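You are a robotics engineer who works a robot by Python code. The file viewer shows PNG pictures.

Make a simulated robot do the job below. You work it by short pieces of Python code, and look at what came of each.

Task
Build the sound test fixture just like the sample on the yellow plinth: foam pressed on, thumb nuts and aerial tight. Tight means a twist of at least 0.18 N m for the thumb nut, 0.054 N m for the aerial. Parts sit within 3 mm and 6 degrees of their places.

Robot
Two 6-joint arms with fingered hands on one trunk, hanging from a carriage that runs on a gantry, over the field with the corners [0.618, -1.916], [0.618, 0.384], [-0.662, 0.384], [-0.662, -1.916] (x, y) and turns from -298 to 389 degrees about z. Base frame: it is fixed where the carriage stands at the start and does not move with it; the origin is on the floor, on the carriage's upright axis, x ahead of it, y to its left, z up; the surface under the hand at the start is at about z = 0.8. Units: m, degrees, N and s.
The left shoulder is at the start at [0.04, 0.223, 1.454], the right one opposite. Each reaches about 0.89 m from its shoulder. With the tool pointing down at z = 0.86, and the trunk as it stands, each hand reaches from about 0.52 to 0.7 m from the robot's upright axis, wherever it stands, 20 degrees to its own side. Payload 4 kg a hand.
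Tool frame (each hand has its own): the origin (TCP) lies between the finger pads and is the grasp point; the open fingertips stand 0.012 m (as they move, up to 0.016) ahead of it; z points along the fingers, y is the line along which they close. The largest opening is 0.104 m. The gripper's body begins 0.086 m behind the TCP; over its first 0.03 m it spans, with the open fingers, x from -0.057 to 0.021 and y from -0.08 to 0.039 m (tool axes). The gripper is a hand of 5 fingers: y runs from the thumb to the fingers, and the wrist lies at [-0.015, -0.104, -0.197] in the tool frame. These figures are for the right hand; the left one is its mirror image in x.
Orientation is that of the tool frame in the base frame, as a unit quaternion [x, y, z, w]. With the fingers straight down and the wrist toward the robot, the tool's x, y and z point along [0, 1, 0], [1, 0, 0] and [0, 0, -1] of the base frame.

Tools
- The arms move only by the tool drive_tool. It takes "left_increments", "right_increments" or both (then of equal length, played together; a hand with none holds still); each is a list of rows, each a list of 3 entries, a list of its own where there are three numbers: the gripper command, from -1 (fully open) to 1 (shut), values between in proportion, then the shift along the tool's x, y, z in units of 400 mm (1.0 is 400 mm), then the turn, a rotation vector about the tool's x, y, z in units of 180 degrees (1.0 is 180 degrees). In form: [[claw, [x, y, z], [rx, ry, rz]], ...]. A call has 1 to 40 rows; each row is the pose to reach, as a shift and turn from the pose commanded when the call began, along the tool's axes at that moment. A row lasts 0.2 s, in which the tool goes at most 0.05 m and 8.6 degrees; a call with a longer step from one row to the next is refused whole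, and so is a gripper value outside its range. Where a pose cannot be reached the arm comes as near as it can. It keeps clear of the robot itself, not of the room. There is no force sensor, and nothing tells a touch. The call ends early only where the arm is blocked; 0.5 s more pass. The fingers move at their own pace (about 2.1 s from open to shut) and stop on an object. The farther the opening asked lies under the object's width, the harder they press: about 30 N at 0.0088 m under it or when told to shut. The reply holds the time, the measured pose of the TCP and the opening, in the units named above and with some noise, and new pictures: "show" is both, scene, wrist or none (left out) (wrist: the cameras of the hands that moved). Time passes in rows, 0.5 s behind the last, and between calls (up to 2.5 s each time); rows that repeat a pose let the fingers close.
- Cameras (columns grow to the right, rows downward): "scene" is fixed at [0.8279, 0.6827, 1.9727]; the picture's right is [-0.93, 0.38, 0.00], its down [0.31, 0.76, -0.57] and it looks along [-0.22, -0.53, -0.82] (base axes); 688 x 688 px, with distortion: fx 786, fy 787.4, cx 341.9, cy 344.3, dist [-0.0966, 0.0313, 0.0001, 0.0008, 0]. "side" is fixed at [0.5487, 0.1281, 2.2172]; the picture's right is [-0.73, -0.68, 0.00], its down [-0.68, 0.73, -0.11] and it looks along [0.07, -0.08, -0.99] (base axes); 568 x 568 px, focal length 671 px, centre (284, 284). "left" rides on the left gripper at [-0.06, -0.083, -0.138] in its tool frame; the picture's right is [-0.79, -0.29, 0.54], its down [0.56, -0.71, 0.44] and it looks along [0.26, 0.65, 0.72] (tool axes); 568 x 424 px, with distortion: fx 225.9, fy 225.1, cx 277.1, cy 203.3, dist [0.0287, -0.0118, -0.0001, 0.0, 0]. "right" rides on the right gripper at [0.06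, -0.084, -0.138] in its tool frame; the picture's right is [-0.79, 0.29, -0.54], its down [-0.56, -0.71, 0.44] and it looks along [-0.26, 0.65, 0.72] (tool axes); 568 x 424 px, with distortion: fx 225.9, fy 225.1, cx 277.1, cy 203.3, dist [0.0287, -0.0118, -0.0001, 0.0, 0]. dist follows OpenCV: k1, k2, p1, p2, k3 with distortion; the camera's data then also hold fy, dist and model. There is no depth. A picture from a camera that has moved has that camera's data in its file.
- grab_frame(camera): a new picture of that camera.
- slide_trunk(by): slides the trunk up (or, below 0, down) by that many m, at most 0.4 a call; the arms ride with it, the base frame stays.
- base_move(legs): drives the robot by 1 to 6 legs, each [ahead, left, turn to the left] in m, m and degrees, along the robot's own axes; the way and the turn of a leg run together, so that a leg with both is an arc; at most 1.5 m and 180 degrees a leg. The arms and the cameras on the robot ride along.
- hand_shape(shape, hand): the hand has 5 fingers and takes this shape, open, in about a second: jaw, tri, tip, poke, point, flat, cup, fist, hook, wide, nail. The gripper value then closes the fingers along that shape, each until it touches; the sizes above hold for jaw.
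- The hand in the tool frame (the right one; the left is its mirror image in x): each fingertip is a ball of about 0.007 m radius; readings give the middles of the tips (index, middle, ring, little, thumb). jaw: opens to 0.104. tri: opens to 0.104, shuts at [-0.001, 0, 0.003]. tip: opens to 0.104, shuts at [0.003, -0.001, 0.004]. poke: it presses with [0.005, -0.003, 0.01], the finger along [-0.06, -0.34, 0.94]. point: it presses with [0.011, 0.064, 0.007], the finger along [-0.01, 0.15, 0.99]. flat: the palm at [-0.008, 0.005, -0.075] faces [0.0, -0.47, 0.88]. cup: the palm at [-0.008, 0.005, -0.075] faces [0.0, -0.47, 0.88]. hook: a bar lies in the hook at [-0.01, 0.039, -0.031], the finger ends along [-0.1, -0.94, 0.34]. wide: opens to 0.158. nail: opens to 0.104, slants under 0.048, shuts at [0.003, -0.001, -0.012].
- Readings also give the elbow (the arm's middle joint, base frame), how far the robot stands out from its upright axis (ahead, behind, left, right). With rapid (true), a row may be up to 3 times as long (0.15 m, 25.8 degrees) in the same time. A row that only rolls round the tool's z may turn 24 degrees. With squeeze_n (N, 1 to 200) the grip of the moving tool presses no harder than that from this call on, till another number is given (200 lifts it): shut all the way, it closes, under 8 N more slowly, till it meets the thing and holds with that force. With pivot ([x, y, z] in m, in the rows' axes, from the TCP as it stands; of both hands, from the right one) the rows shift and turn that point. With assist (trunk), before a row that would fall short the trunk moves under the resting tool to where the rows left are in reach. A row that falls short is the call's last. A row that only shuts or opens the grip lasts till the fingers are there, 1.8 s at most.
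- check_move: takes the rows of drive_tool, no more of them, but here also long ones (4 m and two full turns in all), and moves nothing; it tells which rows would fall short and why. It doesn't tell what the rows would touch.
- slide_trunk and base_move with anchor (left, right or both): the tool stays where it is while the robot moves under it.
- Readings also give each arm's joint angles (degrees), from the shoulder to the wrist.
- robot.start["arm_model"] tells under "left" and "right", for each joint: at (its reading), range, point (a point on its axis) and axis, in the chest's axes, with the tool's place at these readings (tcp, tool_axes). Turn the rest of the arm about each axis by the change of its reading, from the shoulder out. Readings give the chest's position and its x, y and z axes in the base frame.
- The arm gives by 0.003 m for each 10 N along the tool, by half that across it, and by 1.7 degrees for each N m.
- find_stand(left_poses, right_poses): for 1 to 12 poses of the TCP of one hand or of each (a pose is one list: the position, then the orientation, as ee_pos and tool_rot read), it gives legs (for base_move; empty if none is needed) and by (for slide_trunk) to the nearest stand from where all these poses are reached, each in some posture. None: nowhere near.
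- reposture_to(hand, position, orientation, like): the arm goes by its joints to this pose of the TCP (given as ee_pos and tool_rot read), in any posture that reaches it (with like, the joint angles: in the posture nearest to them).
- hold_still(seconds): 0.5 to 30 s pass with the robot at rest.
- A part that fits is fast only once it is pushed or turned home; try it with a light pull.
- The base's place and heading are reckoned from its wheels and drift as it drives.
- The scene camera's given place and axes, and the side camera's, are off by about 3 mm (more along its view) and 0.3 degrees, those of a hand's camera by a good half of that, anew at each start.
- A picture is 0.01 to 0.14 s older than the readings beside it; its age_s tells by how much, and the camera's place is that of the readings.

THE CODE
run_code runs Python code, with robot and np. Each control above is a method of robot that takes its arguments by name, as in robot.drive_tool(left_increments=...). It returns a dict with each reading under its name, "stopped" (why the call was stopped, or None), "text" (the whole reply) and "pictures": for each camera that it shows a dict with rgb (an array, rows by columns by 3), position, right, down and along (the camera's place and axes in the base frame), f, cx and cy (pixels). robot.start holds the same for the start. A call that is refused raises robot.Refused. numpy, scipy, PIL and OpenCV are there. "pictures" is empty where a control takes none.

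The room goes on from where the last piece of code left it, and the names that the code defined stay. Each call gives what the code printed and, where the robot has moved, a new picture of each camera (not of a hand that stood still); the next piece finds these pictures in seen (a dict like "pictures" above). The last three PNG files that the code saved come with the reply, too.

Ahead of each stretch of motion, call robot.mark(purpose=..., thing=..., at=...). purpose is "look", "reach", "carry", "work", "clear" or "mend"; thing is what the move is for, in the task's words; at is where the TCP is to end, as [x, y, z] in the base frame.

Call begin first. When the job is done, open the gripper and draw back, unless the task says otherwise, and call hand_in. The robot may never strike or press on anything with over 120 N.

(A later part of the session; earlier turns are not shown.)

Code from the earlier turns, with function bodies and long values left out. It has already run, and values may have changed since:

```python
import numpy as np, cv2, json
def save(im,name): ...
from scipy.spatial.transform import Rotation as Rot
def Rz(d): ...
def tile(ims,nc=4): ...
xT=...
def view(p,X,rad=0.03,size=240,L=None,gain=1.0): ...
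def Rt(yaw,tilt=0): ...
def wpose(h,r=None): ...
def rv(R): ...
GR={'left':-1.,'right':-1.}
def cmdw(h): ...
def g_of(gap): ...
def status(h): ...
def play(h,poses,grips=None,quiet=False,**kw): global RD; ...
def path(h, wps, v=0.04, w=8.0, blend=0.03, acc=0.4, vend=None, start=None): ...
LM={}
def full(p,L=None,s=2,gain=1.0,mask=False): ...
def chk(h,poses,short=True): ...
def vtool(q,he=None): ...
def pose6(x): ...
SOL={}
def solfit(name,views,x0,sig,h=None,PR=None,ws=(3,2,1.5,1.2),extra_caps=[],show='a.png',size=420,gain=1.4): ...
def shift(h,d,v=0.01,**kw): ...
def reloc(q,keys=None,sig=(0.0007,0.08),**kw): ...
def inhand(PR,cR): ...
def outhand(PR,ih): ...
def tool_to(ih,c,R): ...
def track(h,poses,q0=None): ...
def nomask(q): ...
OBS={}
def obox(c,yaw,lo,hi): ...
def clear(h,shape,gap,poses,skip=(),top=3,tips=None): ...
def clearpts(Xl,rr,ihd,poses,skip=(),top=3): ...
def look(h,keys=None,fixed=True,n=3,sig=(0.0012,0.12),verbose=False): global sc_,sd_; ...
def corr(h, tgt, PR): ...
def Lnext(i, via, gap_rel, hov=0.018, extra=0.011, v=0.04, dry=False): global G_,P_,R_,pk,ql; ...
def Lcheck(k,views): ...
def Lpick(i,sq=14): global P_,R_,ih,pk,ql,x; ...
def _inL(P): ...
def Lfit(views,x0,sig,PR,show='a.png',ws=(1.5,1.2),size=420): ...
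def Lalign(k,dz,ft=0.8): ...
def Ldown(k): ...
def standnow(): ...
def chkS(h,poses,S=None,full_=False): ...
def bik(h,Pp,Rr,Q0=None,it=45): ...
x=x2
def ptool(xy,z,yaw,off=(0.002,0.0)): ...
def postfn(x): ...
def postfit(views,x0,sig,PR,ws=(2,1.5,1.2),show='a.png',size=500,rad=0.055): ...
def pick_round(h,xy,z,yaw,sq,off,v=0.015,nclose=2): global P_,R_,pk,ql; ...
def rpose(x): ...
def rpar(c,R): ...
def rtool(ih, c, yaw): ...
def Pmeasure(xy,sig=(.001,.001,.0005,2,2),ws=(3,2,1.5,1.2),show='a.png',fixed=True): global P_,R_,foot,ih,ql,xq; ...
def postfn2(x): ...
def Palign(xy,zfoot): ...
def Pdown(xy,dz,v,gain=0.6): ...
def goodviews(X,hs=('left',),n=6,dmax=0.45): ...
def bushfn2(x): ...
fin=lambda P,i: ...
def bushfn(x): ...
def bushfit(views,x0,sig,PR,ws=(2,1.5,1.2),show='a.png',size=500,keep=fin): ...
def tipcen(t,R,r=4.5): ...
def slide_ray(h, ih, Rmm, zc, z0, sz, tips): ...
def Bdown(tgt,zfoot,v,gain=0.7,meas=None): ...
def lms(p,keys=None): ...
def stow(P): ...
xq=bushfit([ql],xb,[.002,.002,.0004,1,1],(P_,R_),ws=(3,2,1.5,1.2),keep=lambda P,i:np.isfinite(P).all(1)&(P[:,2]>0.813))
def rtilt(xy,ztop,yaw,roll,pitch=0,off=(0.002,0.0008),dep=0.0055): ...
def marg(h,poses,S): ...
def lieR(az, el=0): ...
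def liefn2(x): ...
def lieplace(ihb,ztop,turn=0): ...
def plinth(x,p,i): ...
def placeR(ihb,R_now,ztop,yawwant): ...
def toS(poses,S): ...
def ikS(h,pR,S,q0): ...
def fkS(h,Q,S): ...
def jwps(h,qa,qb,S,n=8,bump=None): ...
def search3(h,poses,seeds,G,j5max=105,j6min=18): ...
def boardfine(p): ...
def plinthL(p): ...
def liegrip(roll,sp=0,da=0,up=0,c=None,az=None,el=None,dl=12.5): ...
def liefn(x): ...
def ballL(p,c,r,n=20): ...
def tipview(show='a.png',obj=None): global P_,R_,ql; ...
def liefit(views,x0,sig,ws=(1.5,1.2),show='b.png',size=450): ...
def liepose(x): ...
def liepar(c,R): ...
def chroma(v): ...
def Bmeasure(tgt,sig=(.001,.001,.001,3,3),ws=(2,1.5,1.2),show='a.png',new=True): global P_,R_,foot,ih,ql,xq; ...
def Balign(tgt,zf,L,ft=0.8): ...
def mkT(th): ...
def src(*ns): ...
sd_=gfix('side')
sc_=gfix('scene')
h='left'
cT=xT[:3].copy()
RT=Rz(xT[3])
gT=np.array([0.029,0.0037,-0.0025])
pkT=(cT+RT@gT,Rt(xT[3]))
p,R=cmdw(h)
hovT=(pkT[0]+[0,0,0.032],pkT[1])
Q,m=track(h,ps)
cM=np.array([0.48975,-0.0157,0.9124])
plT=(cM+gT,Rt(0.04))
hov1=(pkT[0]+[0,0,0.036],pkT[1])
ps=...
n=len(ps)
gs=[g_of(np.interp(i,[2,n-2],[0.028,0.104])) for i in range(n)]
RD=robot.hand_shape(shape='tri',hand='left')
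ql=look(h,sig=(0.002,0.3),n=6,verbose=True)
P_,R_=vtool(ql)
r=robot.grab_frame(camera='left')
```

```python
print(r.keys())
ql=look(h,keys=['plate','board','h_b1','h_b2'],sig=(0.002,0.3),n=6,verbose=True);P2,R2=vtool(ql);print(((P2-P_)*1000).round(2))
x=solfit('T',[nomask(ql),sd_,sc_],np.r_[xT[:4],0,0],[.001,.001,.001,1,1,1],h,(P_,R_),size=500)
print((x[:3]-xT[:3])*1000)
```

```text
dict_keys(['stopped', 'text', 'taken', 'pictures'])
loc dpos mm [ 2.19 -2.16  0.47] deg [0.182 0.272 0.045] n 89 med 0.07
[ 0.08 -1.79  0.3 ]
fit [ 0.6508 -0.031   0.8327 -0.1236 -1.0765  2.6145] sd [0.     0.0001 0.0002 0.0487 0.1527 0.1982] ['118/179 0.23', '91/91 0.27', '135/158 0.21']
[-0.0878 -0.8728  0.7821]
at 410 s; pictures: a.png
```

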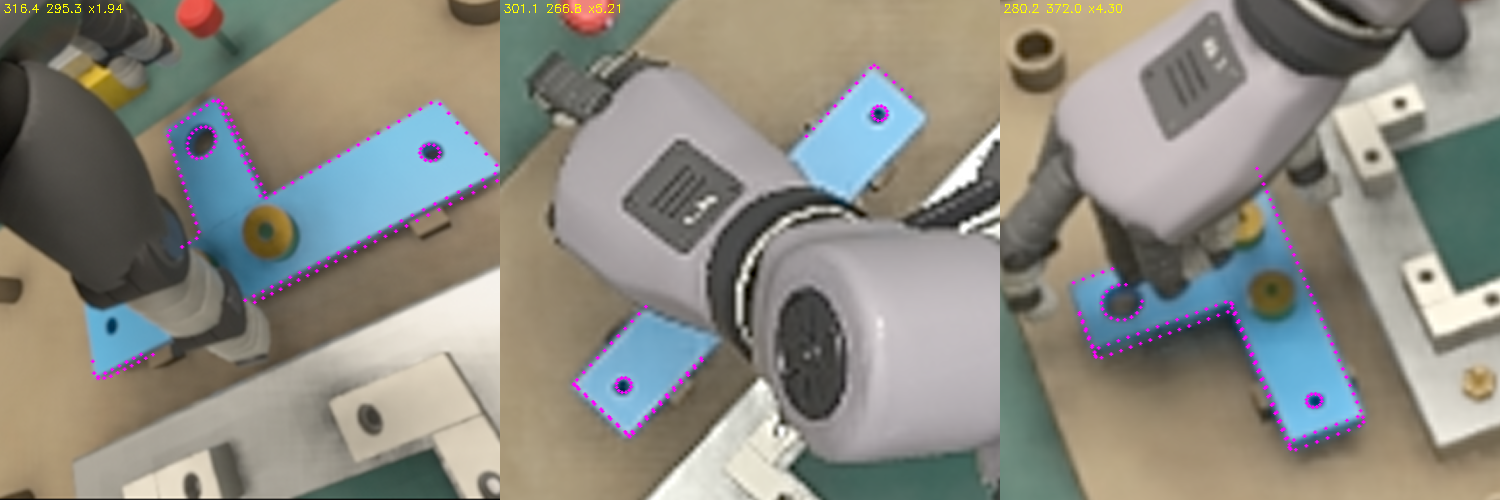

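```python
t=corr(h,(pkT[0]+[0,0,0.014],pkT[1]),(P_,R_))
ps=path(h,[t],v=0.010)
play(h,ps,[g_of(0.095)]*len(ps),squeeze_n=22)
tp=np.array(RD['left_fingertips']);print(tp)
ql=look(h,sig=(0.002,0.3),n=6,verbose=True);P_,R_=vtool(ql)
print(((P_-pkT[0])*1000).round(2),rv(R_@pkT[1].T).round(2));print((tp@R_.T+P_-cT)[[0,1,4]]*1000)
save(full(ql,lms(ql),s=2,gain=1.3),'a.png')
```

```text
left t=412.8 pos [ 0.6794 -0.0273  0.8422] yaw -0.09 z-axis [ 0.0014 -0.0014 -1.    ] | meas-cmd mm [ 0.48 -2.35 -0.78] deg [ 0.04  0.17 -0.09] gap 0.0948 stopped None
[[-0.0106  0.0499  0.0046]
 [ 0.0102  0.0552  0.0031]
 [ 0.0262 -0.007  -0.0545]
 [ 0.0422 -0.009  -0.0614]
 [-0.0001 -0.0564  0.0027]]
loc dpos mm [ 0.81 -1.81  0.71] deg [-0.056  0.043  0.136] n 161 med 0.13
[-0.48 -1.11 13.1 ] [-0.15  0.04 -0.02]
[[ 78.4198  -8.0153   6.0008]
 [ 83.7218  12.7883   7.4432]
 [-27.8785   2.4953   7.94  ]]
at 413 s; pictures: scene, left, side, a.png
```

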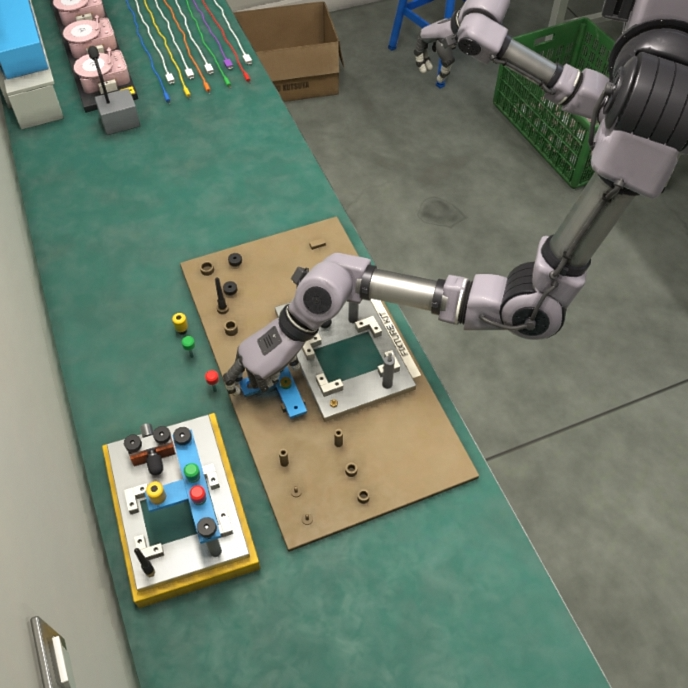

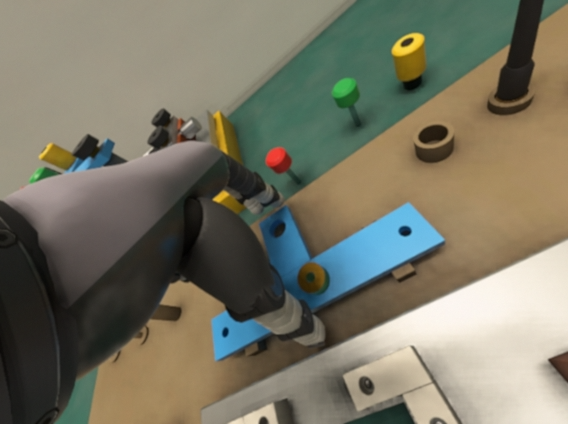

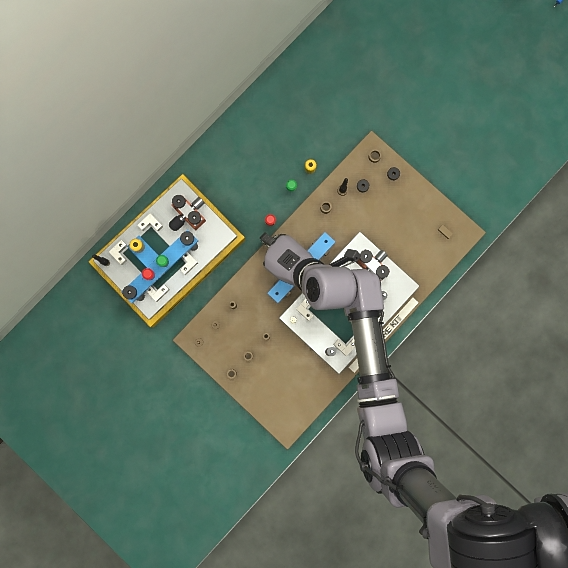

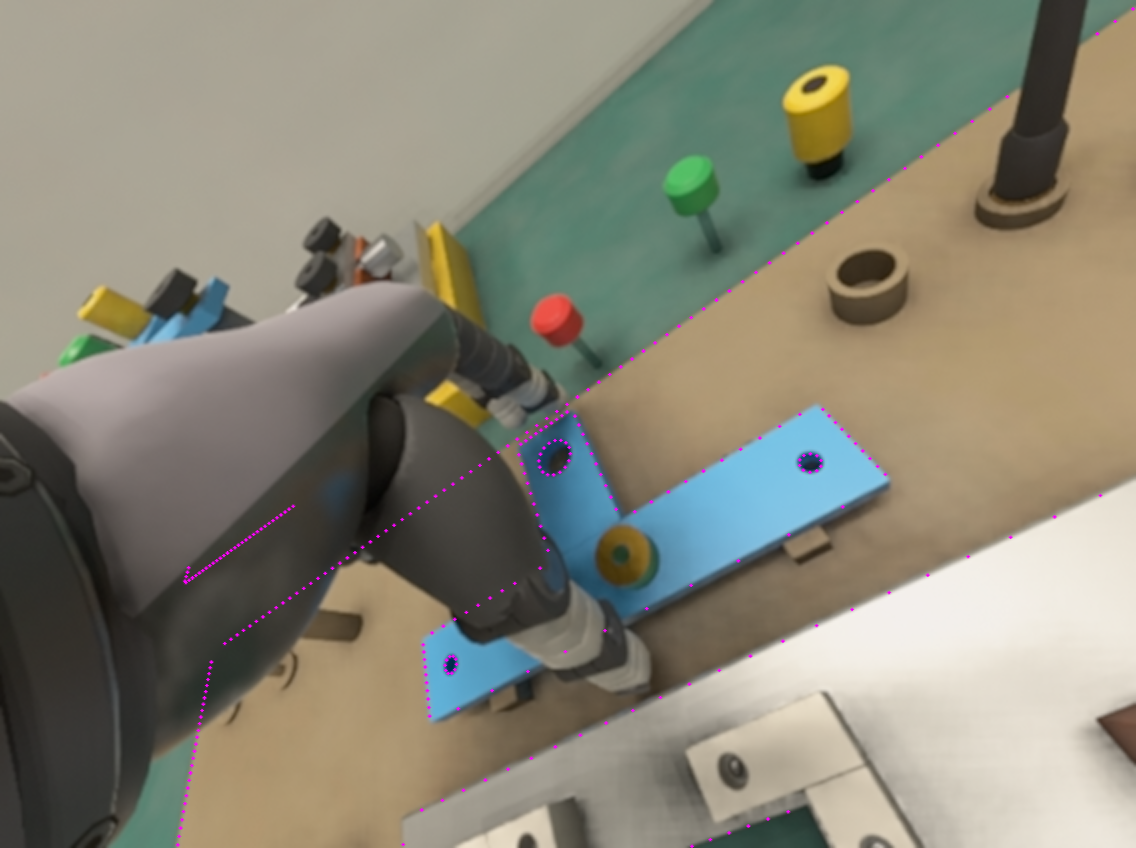

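```python
pk=(pkT[0]+[0.0015,0,0.0018],pkT[1])
t=corr(h,pk,(P_,R_));pc,Rc=cmdw(h)
ps=path(h,[(np.r_[t[0][:2],pc[2]-0.002],t[1]),t],v=0.006,blend=0.002)
play(h,ps)
tp=np.array(RD['left_fingertips'])
ql=look(h,sig=(0.002,0.3),n=6,verbose=True);P_,R_=vtool(ql)
print(((P_-pk[0])*1000).round(2),rv(R_@pkT[1].T).round(2));print((tp@R_.T+P_-cT)[[0,1,4]]*1000)
save(full(ql,lms(ql),s=2,gain=1.3),'a.png')
```

```text
left t=414.0 pos [ 0.6813 -0.0232  0.8313] yaw -0.01 z-axis [ 0.0042 -0.0014 -1.    ] | meas-cmd mm [ 0.39  0.64 -0.37] deg [-0.11  0.04 -0.03] gap 0.0948 stopped None
loc dpos mm [-0.15 -1.4   0.02] deg [ 0.126 -0.028  0.003] n 145 med 0.11
[0.65 1.33 0.39] [-0.12 -0.06  0.02]
[[ 82.3657  -5.5452  -5.6293]
 [ 86.3506  15.2622  -3.3698]
 [-25.2435   4.895   -3.066 ]]
at 414 s; pictures: scene, left, side, a.png
```

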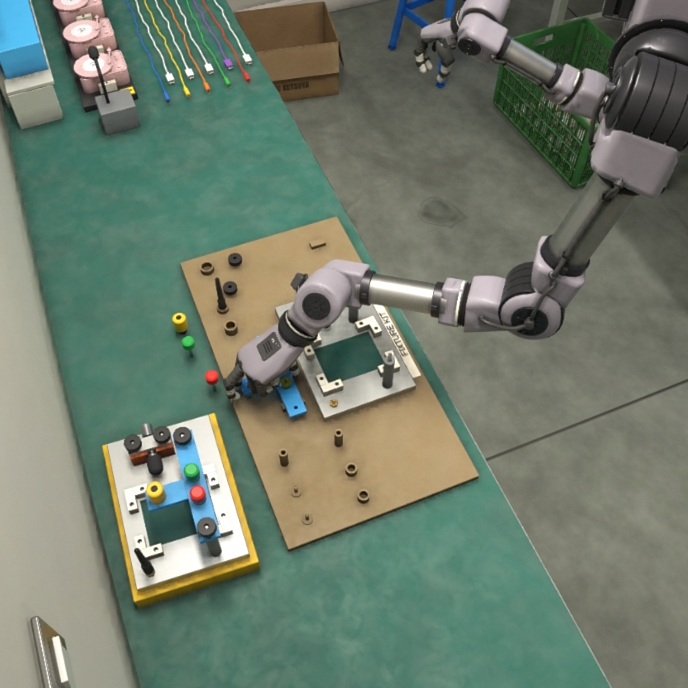

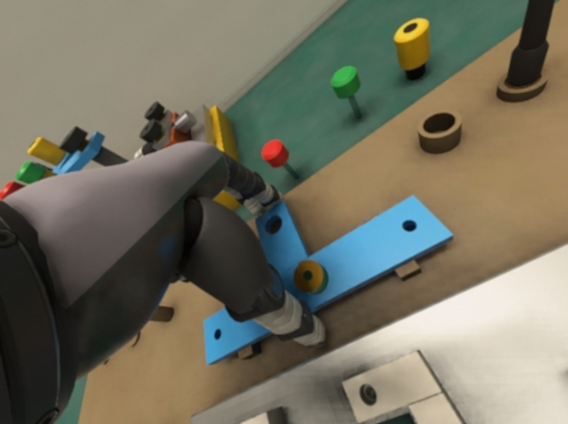

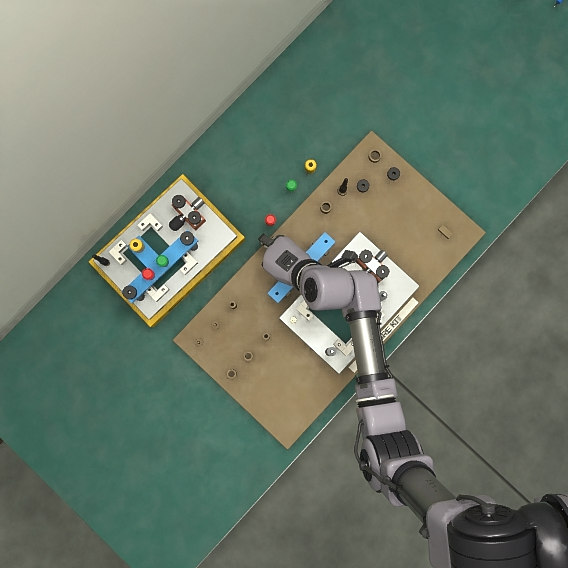

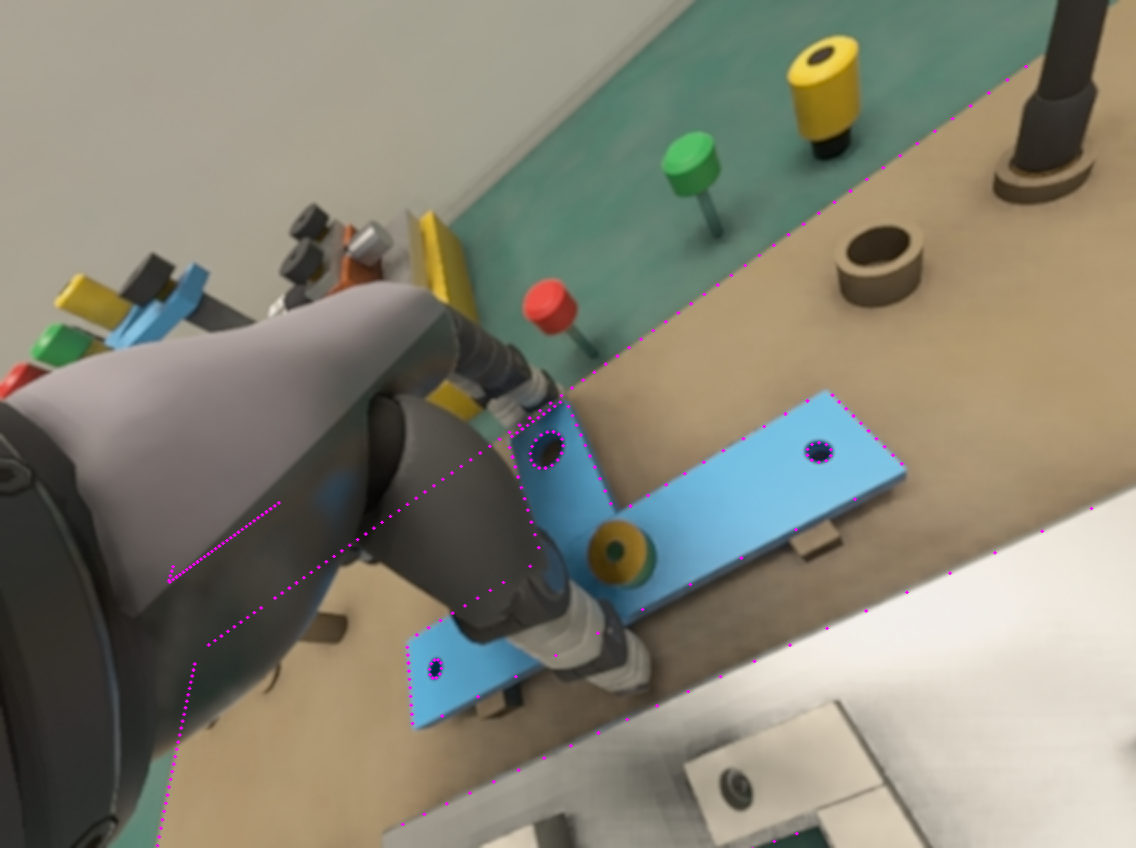

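```python
t=cmdw(h)
play(h,[t,t],[1.0,1.0],squeeze_n=22)
tp=np.array(RD['left_fingertips']);print(tp[[0,1,4]])
ql=look(h,sig=(0.002,0.3),n=6,verbose=True);P_,R_=vtool(ql)
print(((P_-pk[0])*1000).round(2),rv(R_@pkT[1].T).round(2));print((tp@R_.T+P_-cT)[[0,1,4]]*1000)
save(full(ql,lms(ql),s=2,gain=1.3),'a.png')
```

```text
left t=415.1 pos [ 0.6809 -0.0232  0.8313] yaw -0.09 z-axis [ 0.0028  0.     -1.    ] | meas-cmd mm [-0.01  0.64 -0.37] deg [-0.03  0.12 -0.11] gap 0.0865 stopped None
[[-0.0106  0.0512  0.0054]
 [ 0.0106  0.0503  0.004 ]
 [-0.0004 -0.0469  0.0027]]
loc dpos mm [ 0.08 -1.1   0.35] deg [ 0.027  0.125 -0.053] n 95 med 0.08
[0.24 1.36 0.35] [-0.19  0.07 -0.04]
[[ 81.9314  -5.5806  -5.77  ]
 [ 81.0436  15.6245  -4.441 ]
 [-16.1603   4.6777  -2.9883]]
at 415 s; pictures: scene, left, side, a.png
```

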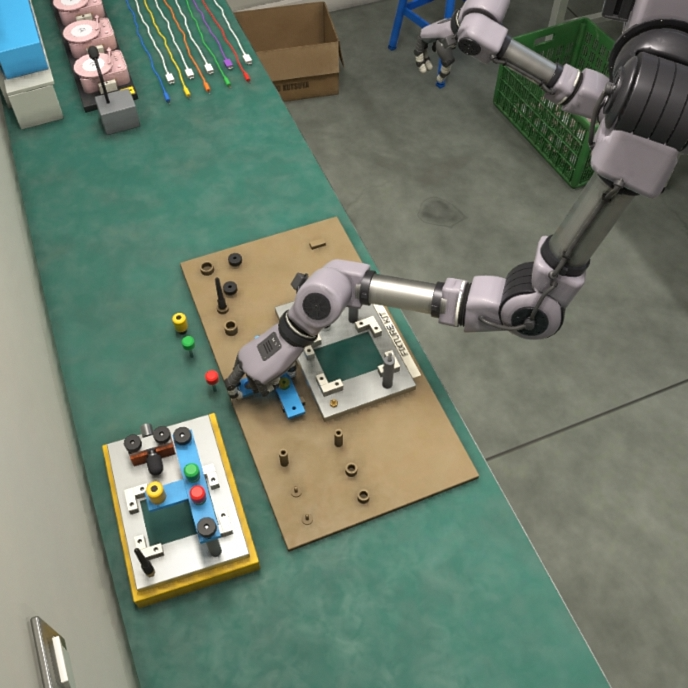

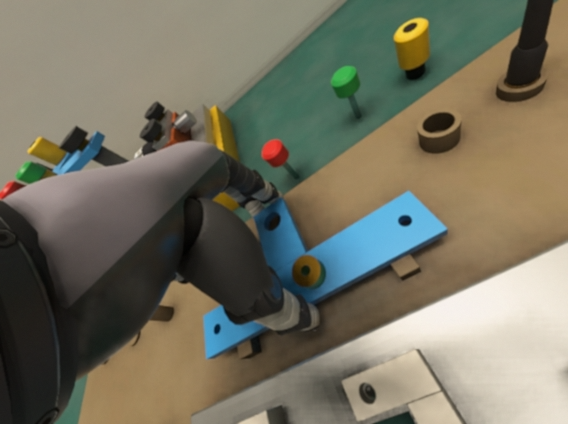

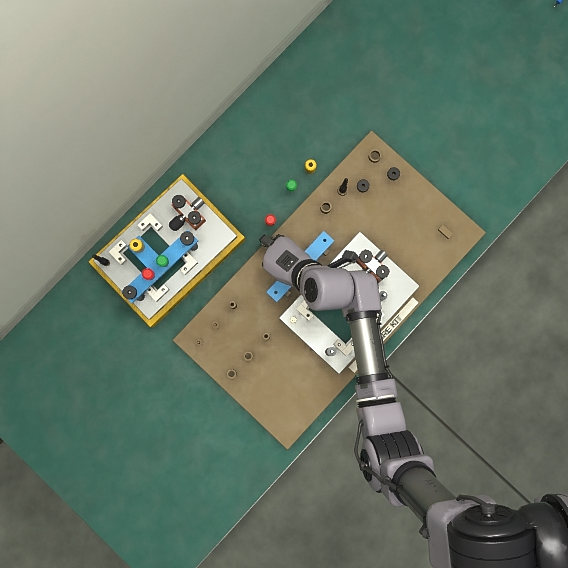

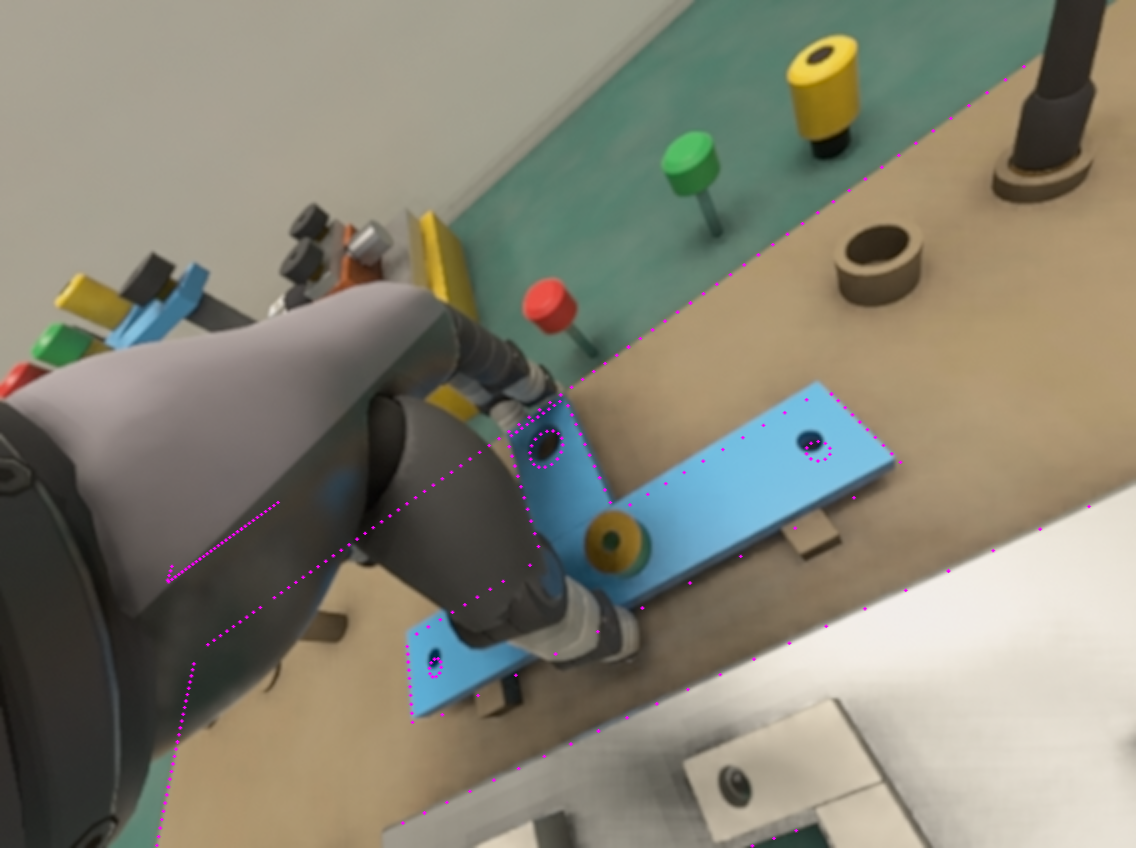

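```python
LMT=LM.pop('T')
qq=reloc(ql,keys=['plate','board','h_b1','h_b2'],sig=(0.0005,0.06),verbose=True)
x=solfit('T',[nomask(ql),sd_,sc_],np.r_[xT[:3]+[0.0035,0,0],0.3,0,0],[.002,.002,.001,1,1,1],h,(P_,R_),size=600)
print((x[:3]-xT[:3])*1000,x[3:])
c,Rm=pose6(x);print(((tp@R_.T+P_-c)@Rm)[[0,1,4]]*1000)
save(tile([view(ql,c+[0.07,0,0],0.03,600,None,1.5),view(ql,c+[-0.015,0,0],0.03,600,None,1.5),view(sc_,c+[0.07,0,0],0.03,600,None,1.5)],3),'b.png')
```

```text
loc dpos mm [-0.14  0.    0.04] deg [ 0.048  0.023 -0.045] n 56 med 0.07
fit [ 0.6544 -0.0301  0.8319  0.1747  0.0653  0.6912] sd [0.     0.     0.0001 0.038  0.0878 0.1465] ['168/188 0.13', '89/89 0.16', '90/102 0.21']
[ 3.4999 -0.0196 -0.0111] [0.1747 0.0653 0.6912]
[[ 78.4779  -5.8061  -4.8059]
 [ 77.6389  15.4031  -3.5111]
 [-19.6084   4.7537  -3.2194]]
at 415 s; pictures: a.png, b.png
```

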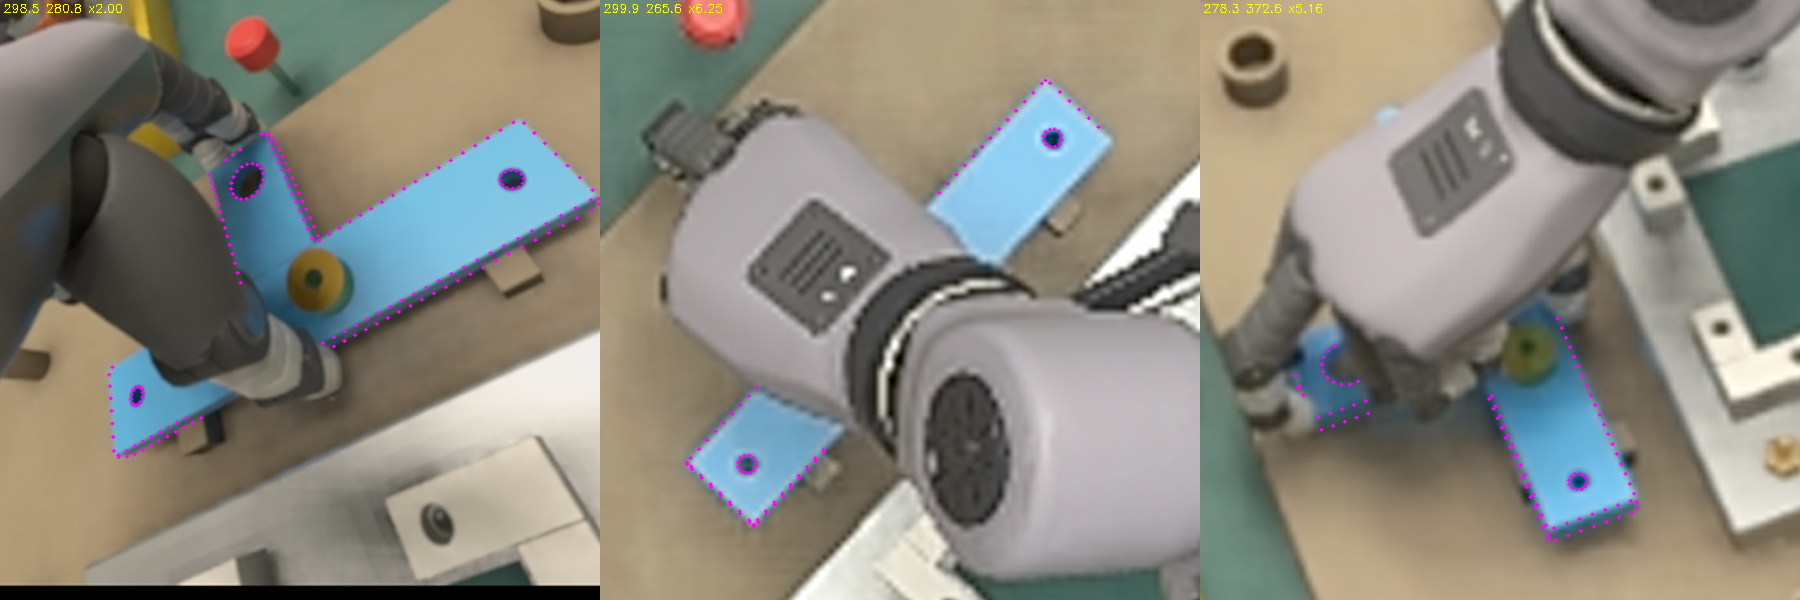

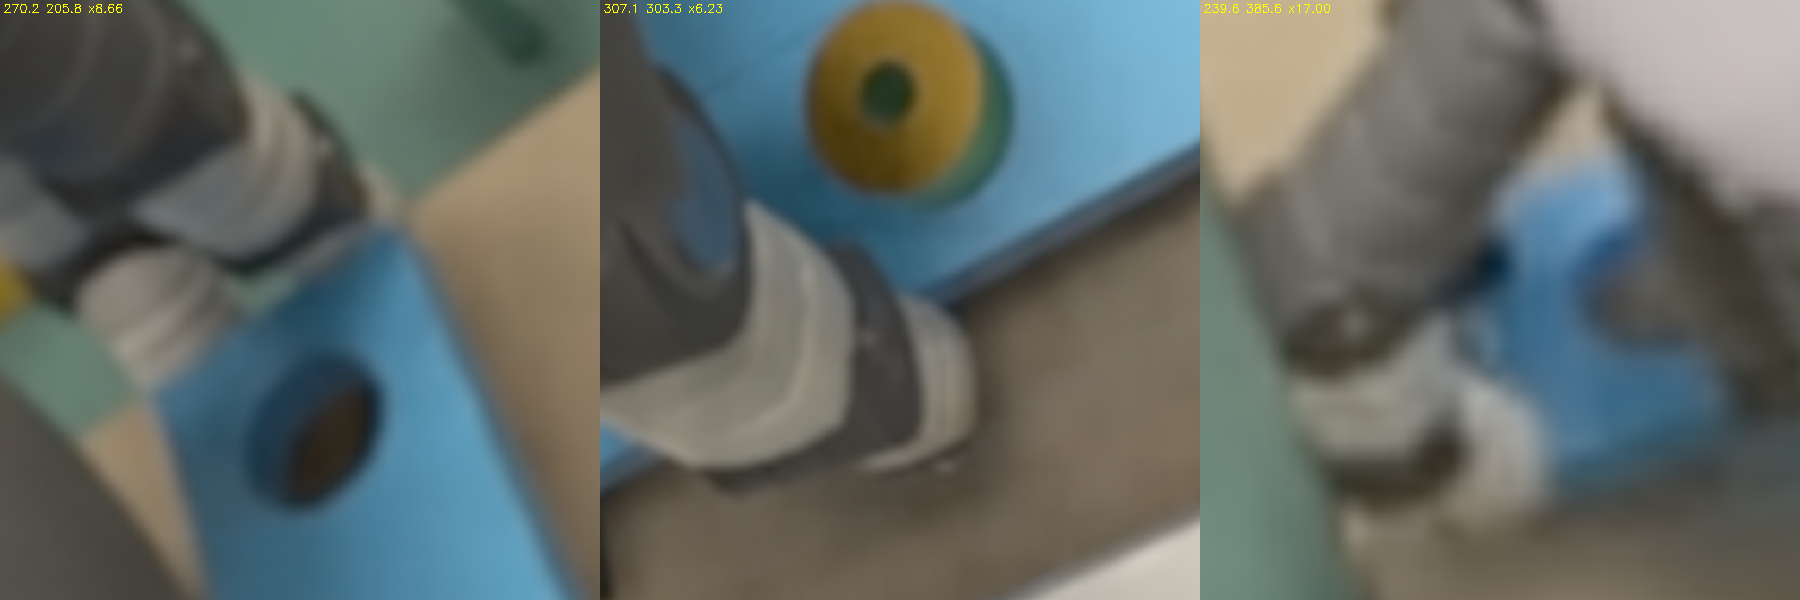

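```python
ih=inhand((P_,R_),pose6(x));print(ih[0]*1000,rv(ih[1]@Rt(0).T.T).round(2))
for k in('T1','T2','bushR','bushG'): OBS.pop(k)
robot.mark(purpose='carry',thing='blue T bridge',at=[float(a) for a in tool_to(ih,cM,np.eye(3))[0]])
shift(h,[0,0,0.022],v=0.008)
def Tpar(c,Rm):
    yw=np.degrees(np.arctan2(Rm[1,0],Rm[0,0]));r=rv(Rz(-yw)@Rm);return np.r_[c,yw+r[2],r[0],r[1]]
def Tmeasure(new=True,keys=None,sig=(.001,.001,.001,.7,1,1),fixed=True,upd=True,ws=(3,2,1.5,1.2)):
    global ql,P_,R_,xq,ih
    if new: ql=look('left',keys=keys,sig=(0.002,0.3),n=8,verbose=True);P_,R_=vtool(ql)
    x0=Tpar(*outhand((P_,R_),ih))
    xq=solfit('T',[nomask(ql)]+([sd_,sc_] if fixed else []),x0,list(sig),'left',(P_,R_),size=600,ws=ws)
    print('change',((xq[:3]-x0[:3])*1000).round(2),(xq[3:]-x0[3:]).round(2),'ang',xq[3:].round(2),'tips',np.array(RD['left_fingertips'])[[0,1,4]].ravel()*1000)
    if upd: ih=inhand((P_,R_),pose6(xq))
Tmeasure()
```

```text
[ -5.0977 -27.241   -0.2846] [ 0.62  0.26 -0.2 ]
left t=416.5 pos [ 0.6815 -0.0238  0.853 ] yaw -0.01 z-axis [ 0.0042 -0.0014 -1.    ] | meas-cmd mm [ 0.59  0.04 -0.67] deg [-0.11  0.04 -0.03] gap 0.0854 stopped None
loc dpos mm [ 1.78 -2.15  0.18] deg [ 0.024  0.335 -0.087] n 71 med 0.07
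fit [ 0.6546 -0.0309  0.8539  0.1395 -1.3143  1.7488] sd [0.0001 0.0001 0.0001 0.0508 0.1266 0.2032] ['167/185 0.21', '88/89 0.32', '88/100 0.29']
change [-0.14  0.3   0.34] [-0.05 -1.42  0.83] ang [ 0.14 -1.31  1.75] tips [-10.6  51.2   5.4  10.4  49.    3.2  -0.4 -46.9   2.7]
at 417 s; pictures: scene, left, side, a.png
```

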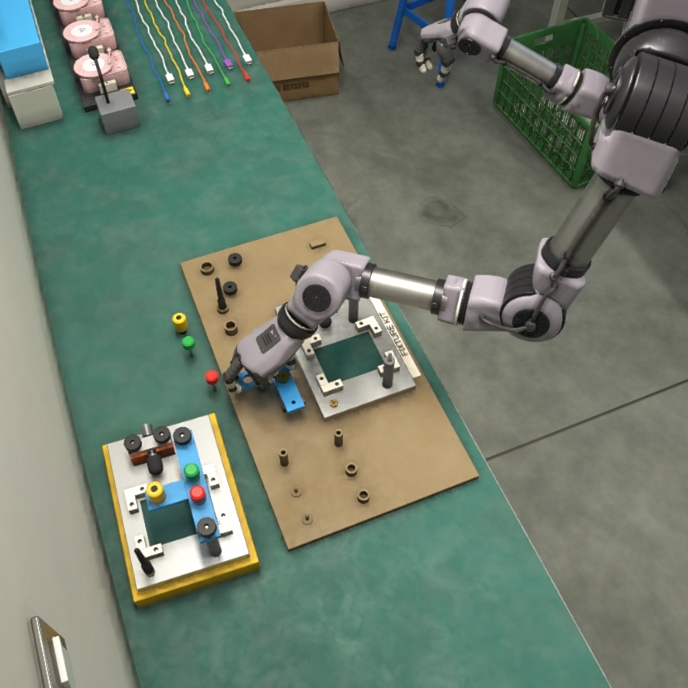

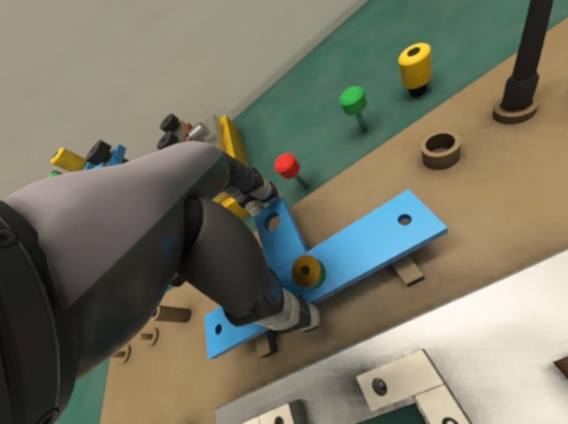

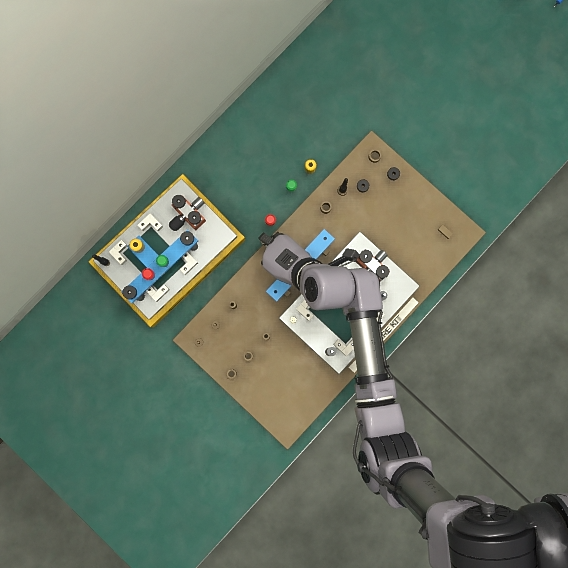

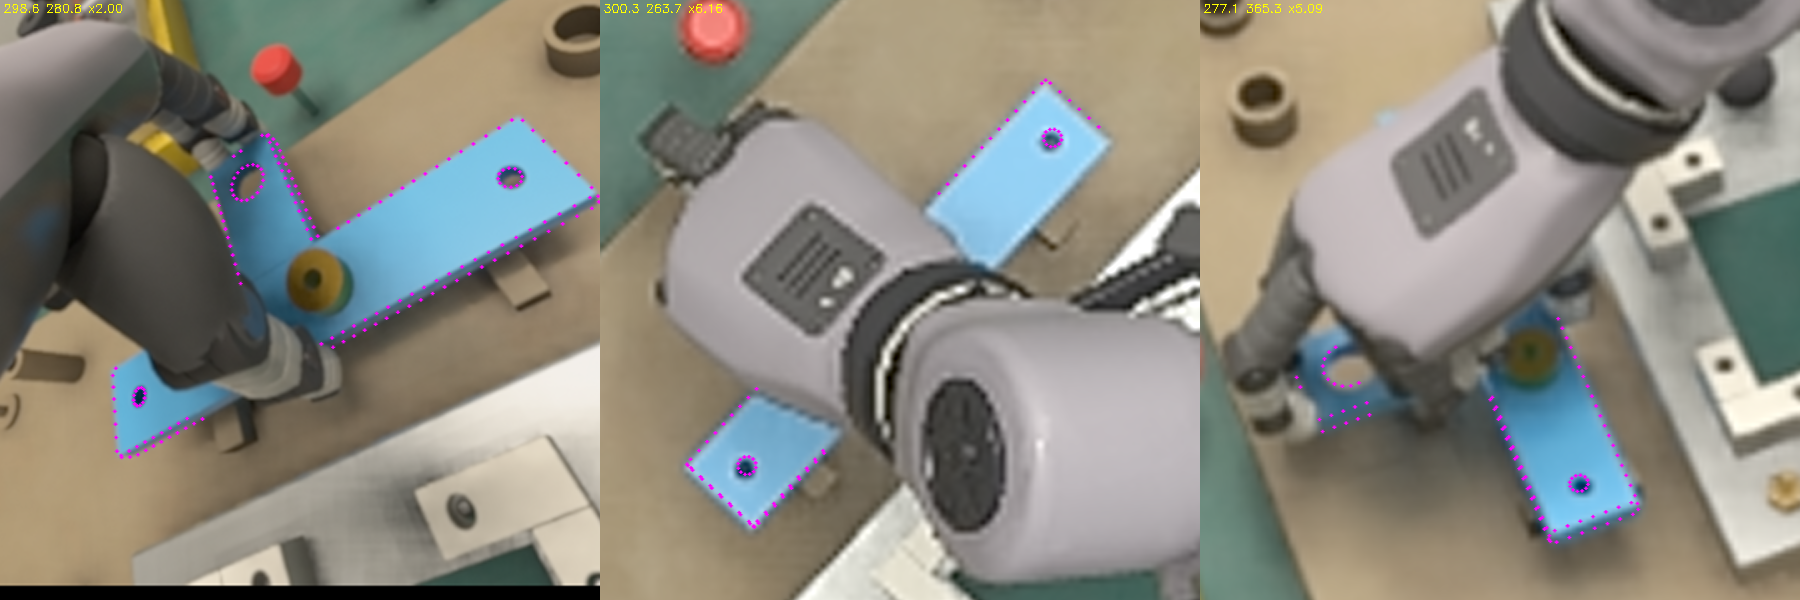

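```python
ihs=[ih]
Rm_=Rz(0.04);cH=np.array([0.48975,-0.0157,0.9405])
ihu=(ih[0],Rot.from_matrix([ih[1],inhand((P_,R_),pose6(np.r_[xq[:4],xq[4]+0.5,xq[5]-0.8]))[1]]).mean([0,1]).as_matrix())
tg=tool_to(ihu,cH,Rm_);t=corr(h,tg,(P_,R_));pc,Rc=cmdw(h)
ps=path(h,[(pc+[-0.015,0,0.075],Rc),(t[0]+[0.05,0,0.016],t[1]),(t[0]+[0.004,0,0.010],t[1]),t],v=0.02,blend=0.025,acc=0.25)
Xl=np.array([[sx*0.0152,y,-0.008] for sx in(-1,0,1) for y in np.linspace(-.088,.088,45)]+[[0.0725,y,-0.008] for y in(-.0124,.0198)]+[[0,y,-0.0122] for y in(0.0256,-0.011)])
print(len(ps),clearpts(Xl,0.0,ih,ps[2:]),clear(h,'tri',0.087,ps[2:]))
Q,m=track(h,ps);print(m.round(0),Q[-1].round(0));print(chk(h,ps)[:100])
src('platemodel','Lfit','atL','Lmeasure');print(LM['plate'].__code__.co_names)
print({k:OBS[k] for k in OBS if k[0]=='T'})
```

```text
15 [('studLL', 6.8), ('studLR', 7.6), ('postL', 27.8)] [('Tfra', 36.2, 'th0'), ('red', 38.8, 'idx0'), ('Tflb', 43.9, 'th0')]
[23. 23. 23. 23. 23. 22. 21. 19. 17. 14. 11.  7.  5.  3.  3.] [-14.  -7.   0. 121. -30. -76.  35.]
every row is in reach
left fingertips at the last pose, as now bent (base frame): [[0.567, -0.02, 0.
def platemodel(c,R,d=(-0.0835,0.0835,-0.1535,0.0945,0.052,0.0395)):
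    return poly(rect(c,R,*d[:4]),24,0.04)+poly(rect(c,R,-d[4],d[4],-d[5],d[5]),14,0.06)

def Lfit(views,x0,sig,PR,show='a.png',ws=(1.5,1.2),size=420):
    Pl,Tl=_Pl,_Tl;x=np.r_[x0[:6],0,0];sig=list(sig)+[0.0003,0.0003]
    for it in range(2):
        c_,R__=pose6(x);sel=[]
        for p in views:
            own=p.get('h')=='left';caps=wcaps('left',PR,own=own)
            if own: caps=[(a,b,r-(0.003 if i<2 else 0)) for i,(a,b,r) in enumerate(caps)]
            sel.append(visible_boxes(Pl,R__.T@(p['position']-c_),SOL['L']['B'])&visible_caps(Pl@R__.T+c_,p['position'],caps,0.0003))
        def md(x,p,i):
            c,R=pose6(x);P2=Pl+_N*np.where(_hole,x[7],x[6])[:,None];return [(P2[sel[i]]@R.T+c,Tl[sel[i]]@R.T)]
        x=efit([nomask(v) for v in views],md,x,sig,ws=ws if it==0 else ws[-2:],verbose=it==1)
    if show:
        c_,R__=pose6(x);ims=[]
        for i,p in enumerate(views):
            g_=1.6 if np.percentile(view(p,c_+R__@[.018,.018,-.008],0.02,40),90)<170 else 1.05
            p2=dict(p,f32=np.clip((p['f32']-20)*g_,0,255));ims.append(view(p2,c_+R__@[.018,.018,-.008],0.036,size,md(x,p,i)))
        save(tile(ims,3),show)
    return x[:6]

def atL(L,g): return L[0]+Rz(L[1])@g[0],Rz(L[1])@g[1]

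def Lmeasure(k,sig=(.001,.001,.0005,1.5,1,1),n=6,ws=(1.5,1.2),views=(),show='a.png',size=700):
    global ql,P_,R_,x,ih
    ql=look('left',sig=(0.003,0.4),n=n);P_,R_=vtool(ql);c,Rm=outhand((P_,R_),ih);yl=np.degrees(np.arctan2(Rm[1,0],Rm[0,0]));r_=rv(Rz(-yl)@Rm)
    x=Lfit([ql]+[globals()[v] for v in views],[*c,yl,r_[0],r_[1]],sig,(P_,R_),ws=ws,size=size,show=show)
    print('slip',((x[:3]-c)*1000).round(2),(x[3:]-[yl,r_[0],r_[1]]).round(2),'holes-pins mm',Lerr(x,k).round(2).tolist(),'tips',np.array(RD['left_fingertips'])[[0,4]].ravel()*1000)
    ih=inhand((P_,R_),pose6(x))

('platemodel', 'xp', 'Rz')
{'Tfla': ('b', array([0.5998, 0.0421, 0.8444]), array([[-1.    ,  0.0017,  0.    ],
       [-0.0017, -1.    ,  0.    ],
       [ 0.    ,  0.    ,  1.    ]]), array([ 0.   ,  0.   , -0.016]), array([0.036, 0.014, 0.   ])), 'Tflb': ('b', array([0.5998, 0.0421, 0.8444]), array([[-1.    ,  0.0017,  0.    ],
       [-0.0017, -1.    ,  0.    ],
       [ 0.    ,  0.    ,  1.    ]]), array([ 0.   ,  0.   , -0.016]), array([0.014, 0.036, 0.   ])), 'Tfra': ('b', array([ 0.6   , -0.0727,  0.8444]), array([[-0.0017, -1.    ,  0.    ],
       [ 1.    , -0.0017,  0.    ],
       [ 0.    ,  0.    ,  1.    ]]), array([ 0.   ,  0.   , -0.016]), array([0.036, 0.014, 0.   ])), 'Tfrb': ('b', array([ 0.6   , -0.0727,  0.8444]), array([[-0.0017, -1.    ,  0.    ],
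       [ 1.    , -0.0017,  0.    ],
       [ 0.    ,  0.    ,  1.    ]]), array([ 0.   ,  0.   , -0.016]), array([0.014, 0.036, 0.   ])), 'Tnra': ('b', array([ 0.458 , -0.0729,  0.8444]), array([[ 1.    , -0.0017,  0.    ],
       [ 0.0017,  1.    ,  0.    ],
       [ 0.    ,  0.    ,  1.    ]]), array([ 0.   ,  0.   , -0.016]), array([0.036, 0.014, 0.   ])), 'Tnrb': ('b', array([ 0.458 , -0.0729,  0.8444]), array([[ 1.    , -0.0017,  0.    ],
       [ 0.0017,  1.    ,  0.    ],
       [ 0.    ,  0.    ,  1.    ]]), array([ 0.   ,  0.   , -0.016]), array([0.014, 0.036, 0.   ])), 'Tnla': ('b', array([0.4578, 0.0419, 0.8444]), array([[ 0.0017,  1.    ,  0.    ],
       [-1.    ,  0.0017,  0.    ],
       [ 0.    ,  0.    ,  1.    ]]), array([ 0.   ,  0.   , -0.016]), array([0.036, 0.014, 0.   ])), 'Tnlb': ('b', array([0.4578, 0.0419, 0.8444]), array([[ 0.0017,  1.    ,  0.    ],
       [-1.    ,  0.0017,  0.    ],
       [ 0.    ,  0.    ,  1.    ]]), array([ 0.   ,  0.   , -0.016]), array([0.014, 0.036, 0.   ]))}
at 417 s; pictures: scene, side
```

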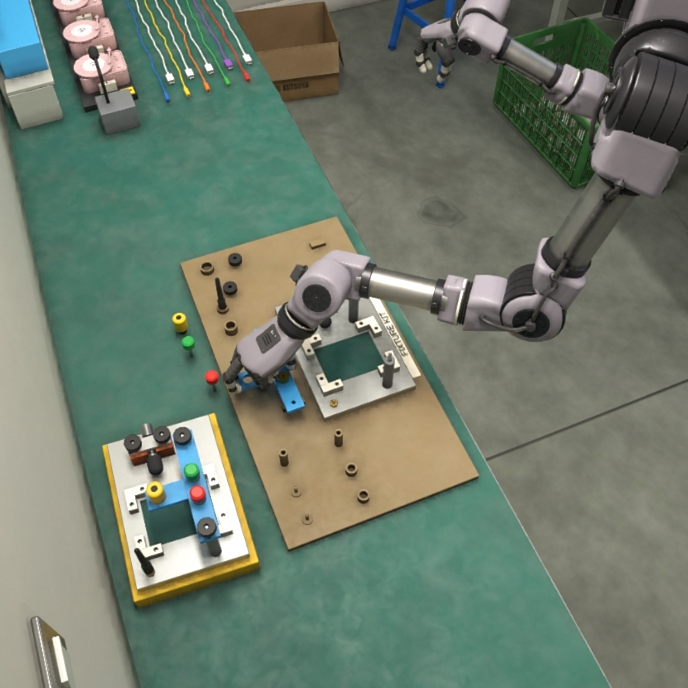

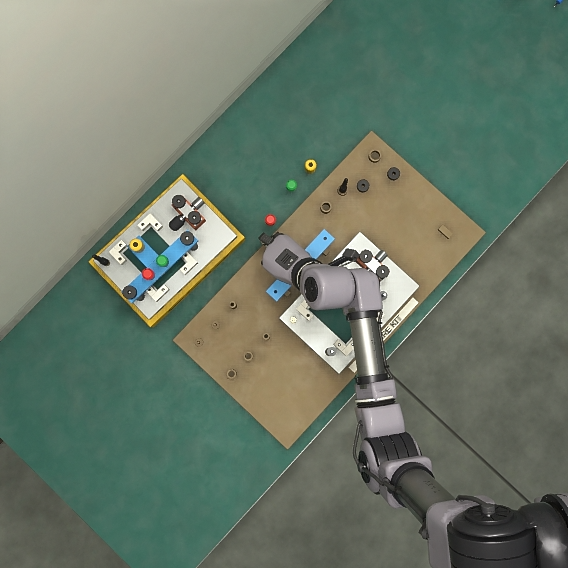

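```python
play(h,ps)
def Tobs(c,Rm):
    yw=np.degrees(np.arctan2(Rm[1,0],Rm[0,0]))
    OBS['T1']=obox(c,yw,[-.0152,-.0881,-.008],[.0152,.0881,0]);OBS['T2']=obox(c,yw,[0,-.0124,-.008],[.0725,.0198,0])
Tobs(*outhand(wpose(h),ih))
ql=look('left',sig=(0.002,0.3),n=8,verbose=True);P_,R_=vtool(ql)
print(((P_-cmdw(h)[0])*1000).round(2),rv(R_@cmdw(h)[1].T).round(2))
save(full(ql,lms(ql),s=2,gain=1.2),'b.png')
Tmeasure(new=False)
```

```text
left t=420.0 pos [ 0.5158 -0.0108  0.9421] yaw 0.14 z-axis [ 0.0226  0.0142 -0.9996] | meas-cmd mm [-0.35 -2.2   1.35] deg [-0.04 -0.07  0.23] gap 0.0859 stopped None
loc dpos mm [-0.18  1.11 -0.09] deg [-0.109  0.032 -0.044] n 356 med 0.09
[ 0.16 -1.59  0.89] [-0.21  0.1  -0.03]
fit [ 0.489  -0.0149  0.9413 -0.1737  0.3649 -0.6699] sd [0.     0.     0.0001 0.0302 0.069  0.1252] ['171/184 0.20', '124/125 0.15', '100/117 0.30']
change [ 0.13  0.04 -0.38] [-0.21  0.89 -1.  ] ang [-0.17  0.36 -0.67] tips [-10.   49.7   5.4  10.4  49.    3.2   1.1 -47.5   2.7]
at 420 s; pictures: scene, left, side, b.png, a.png
```

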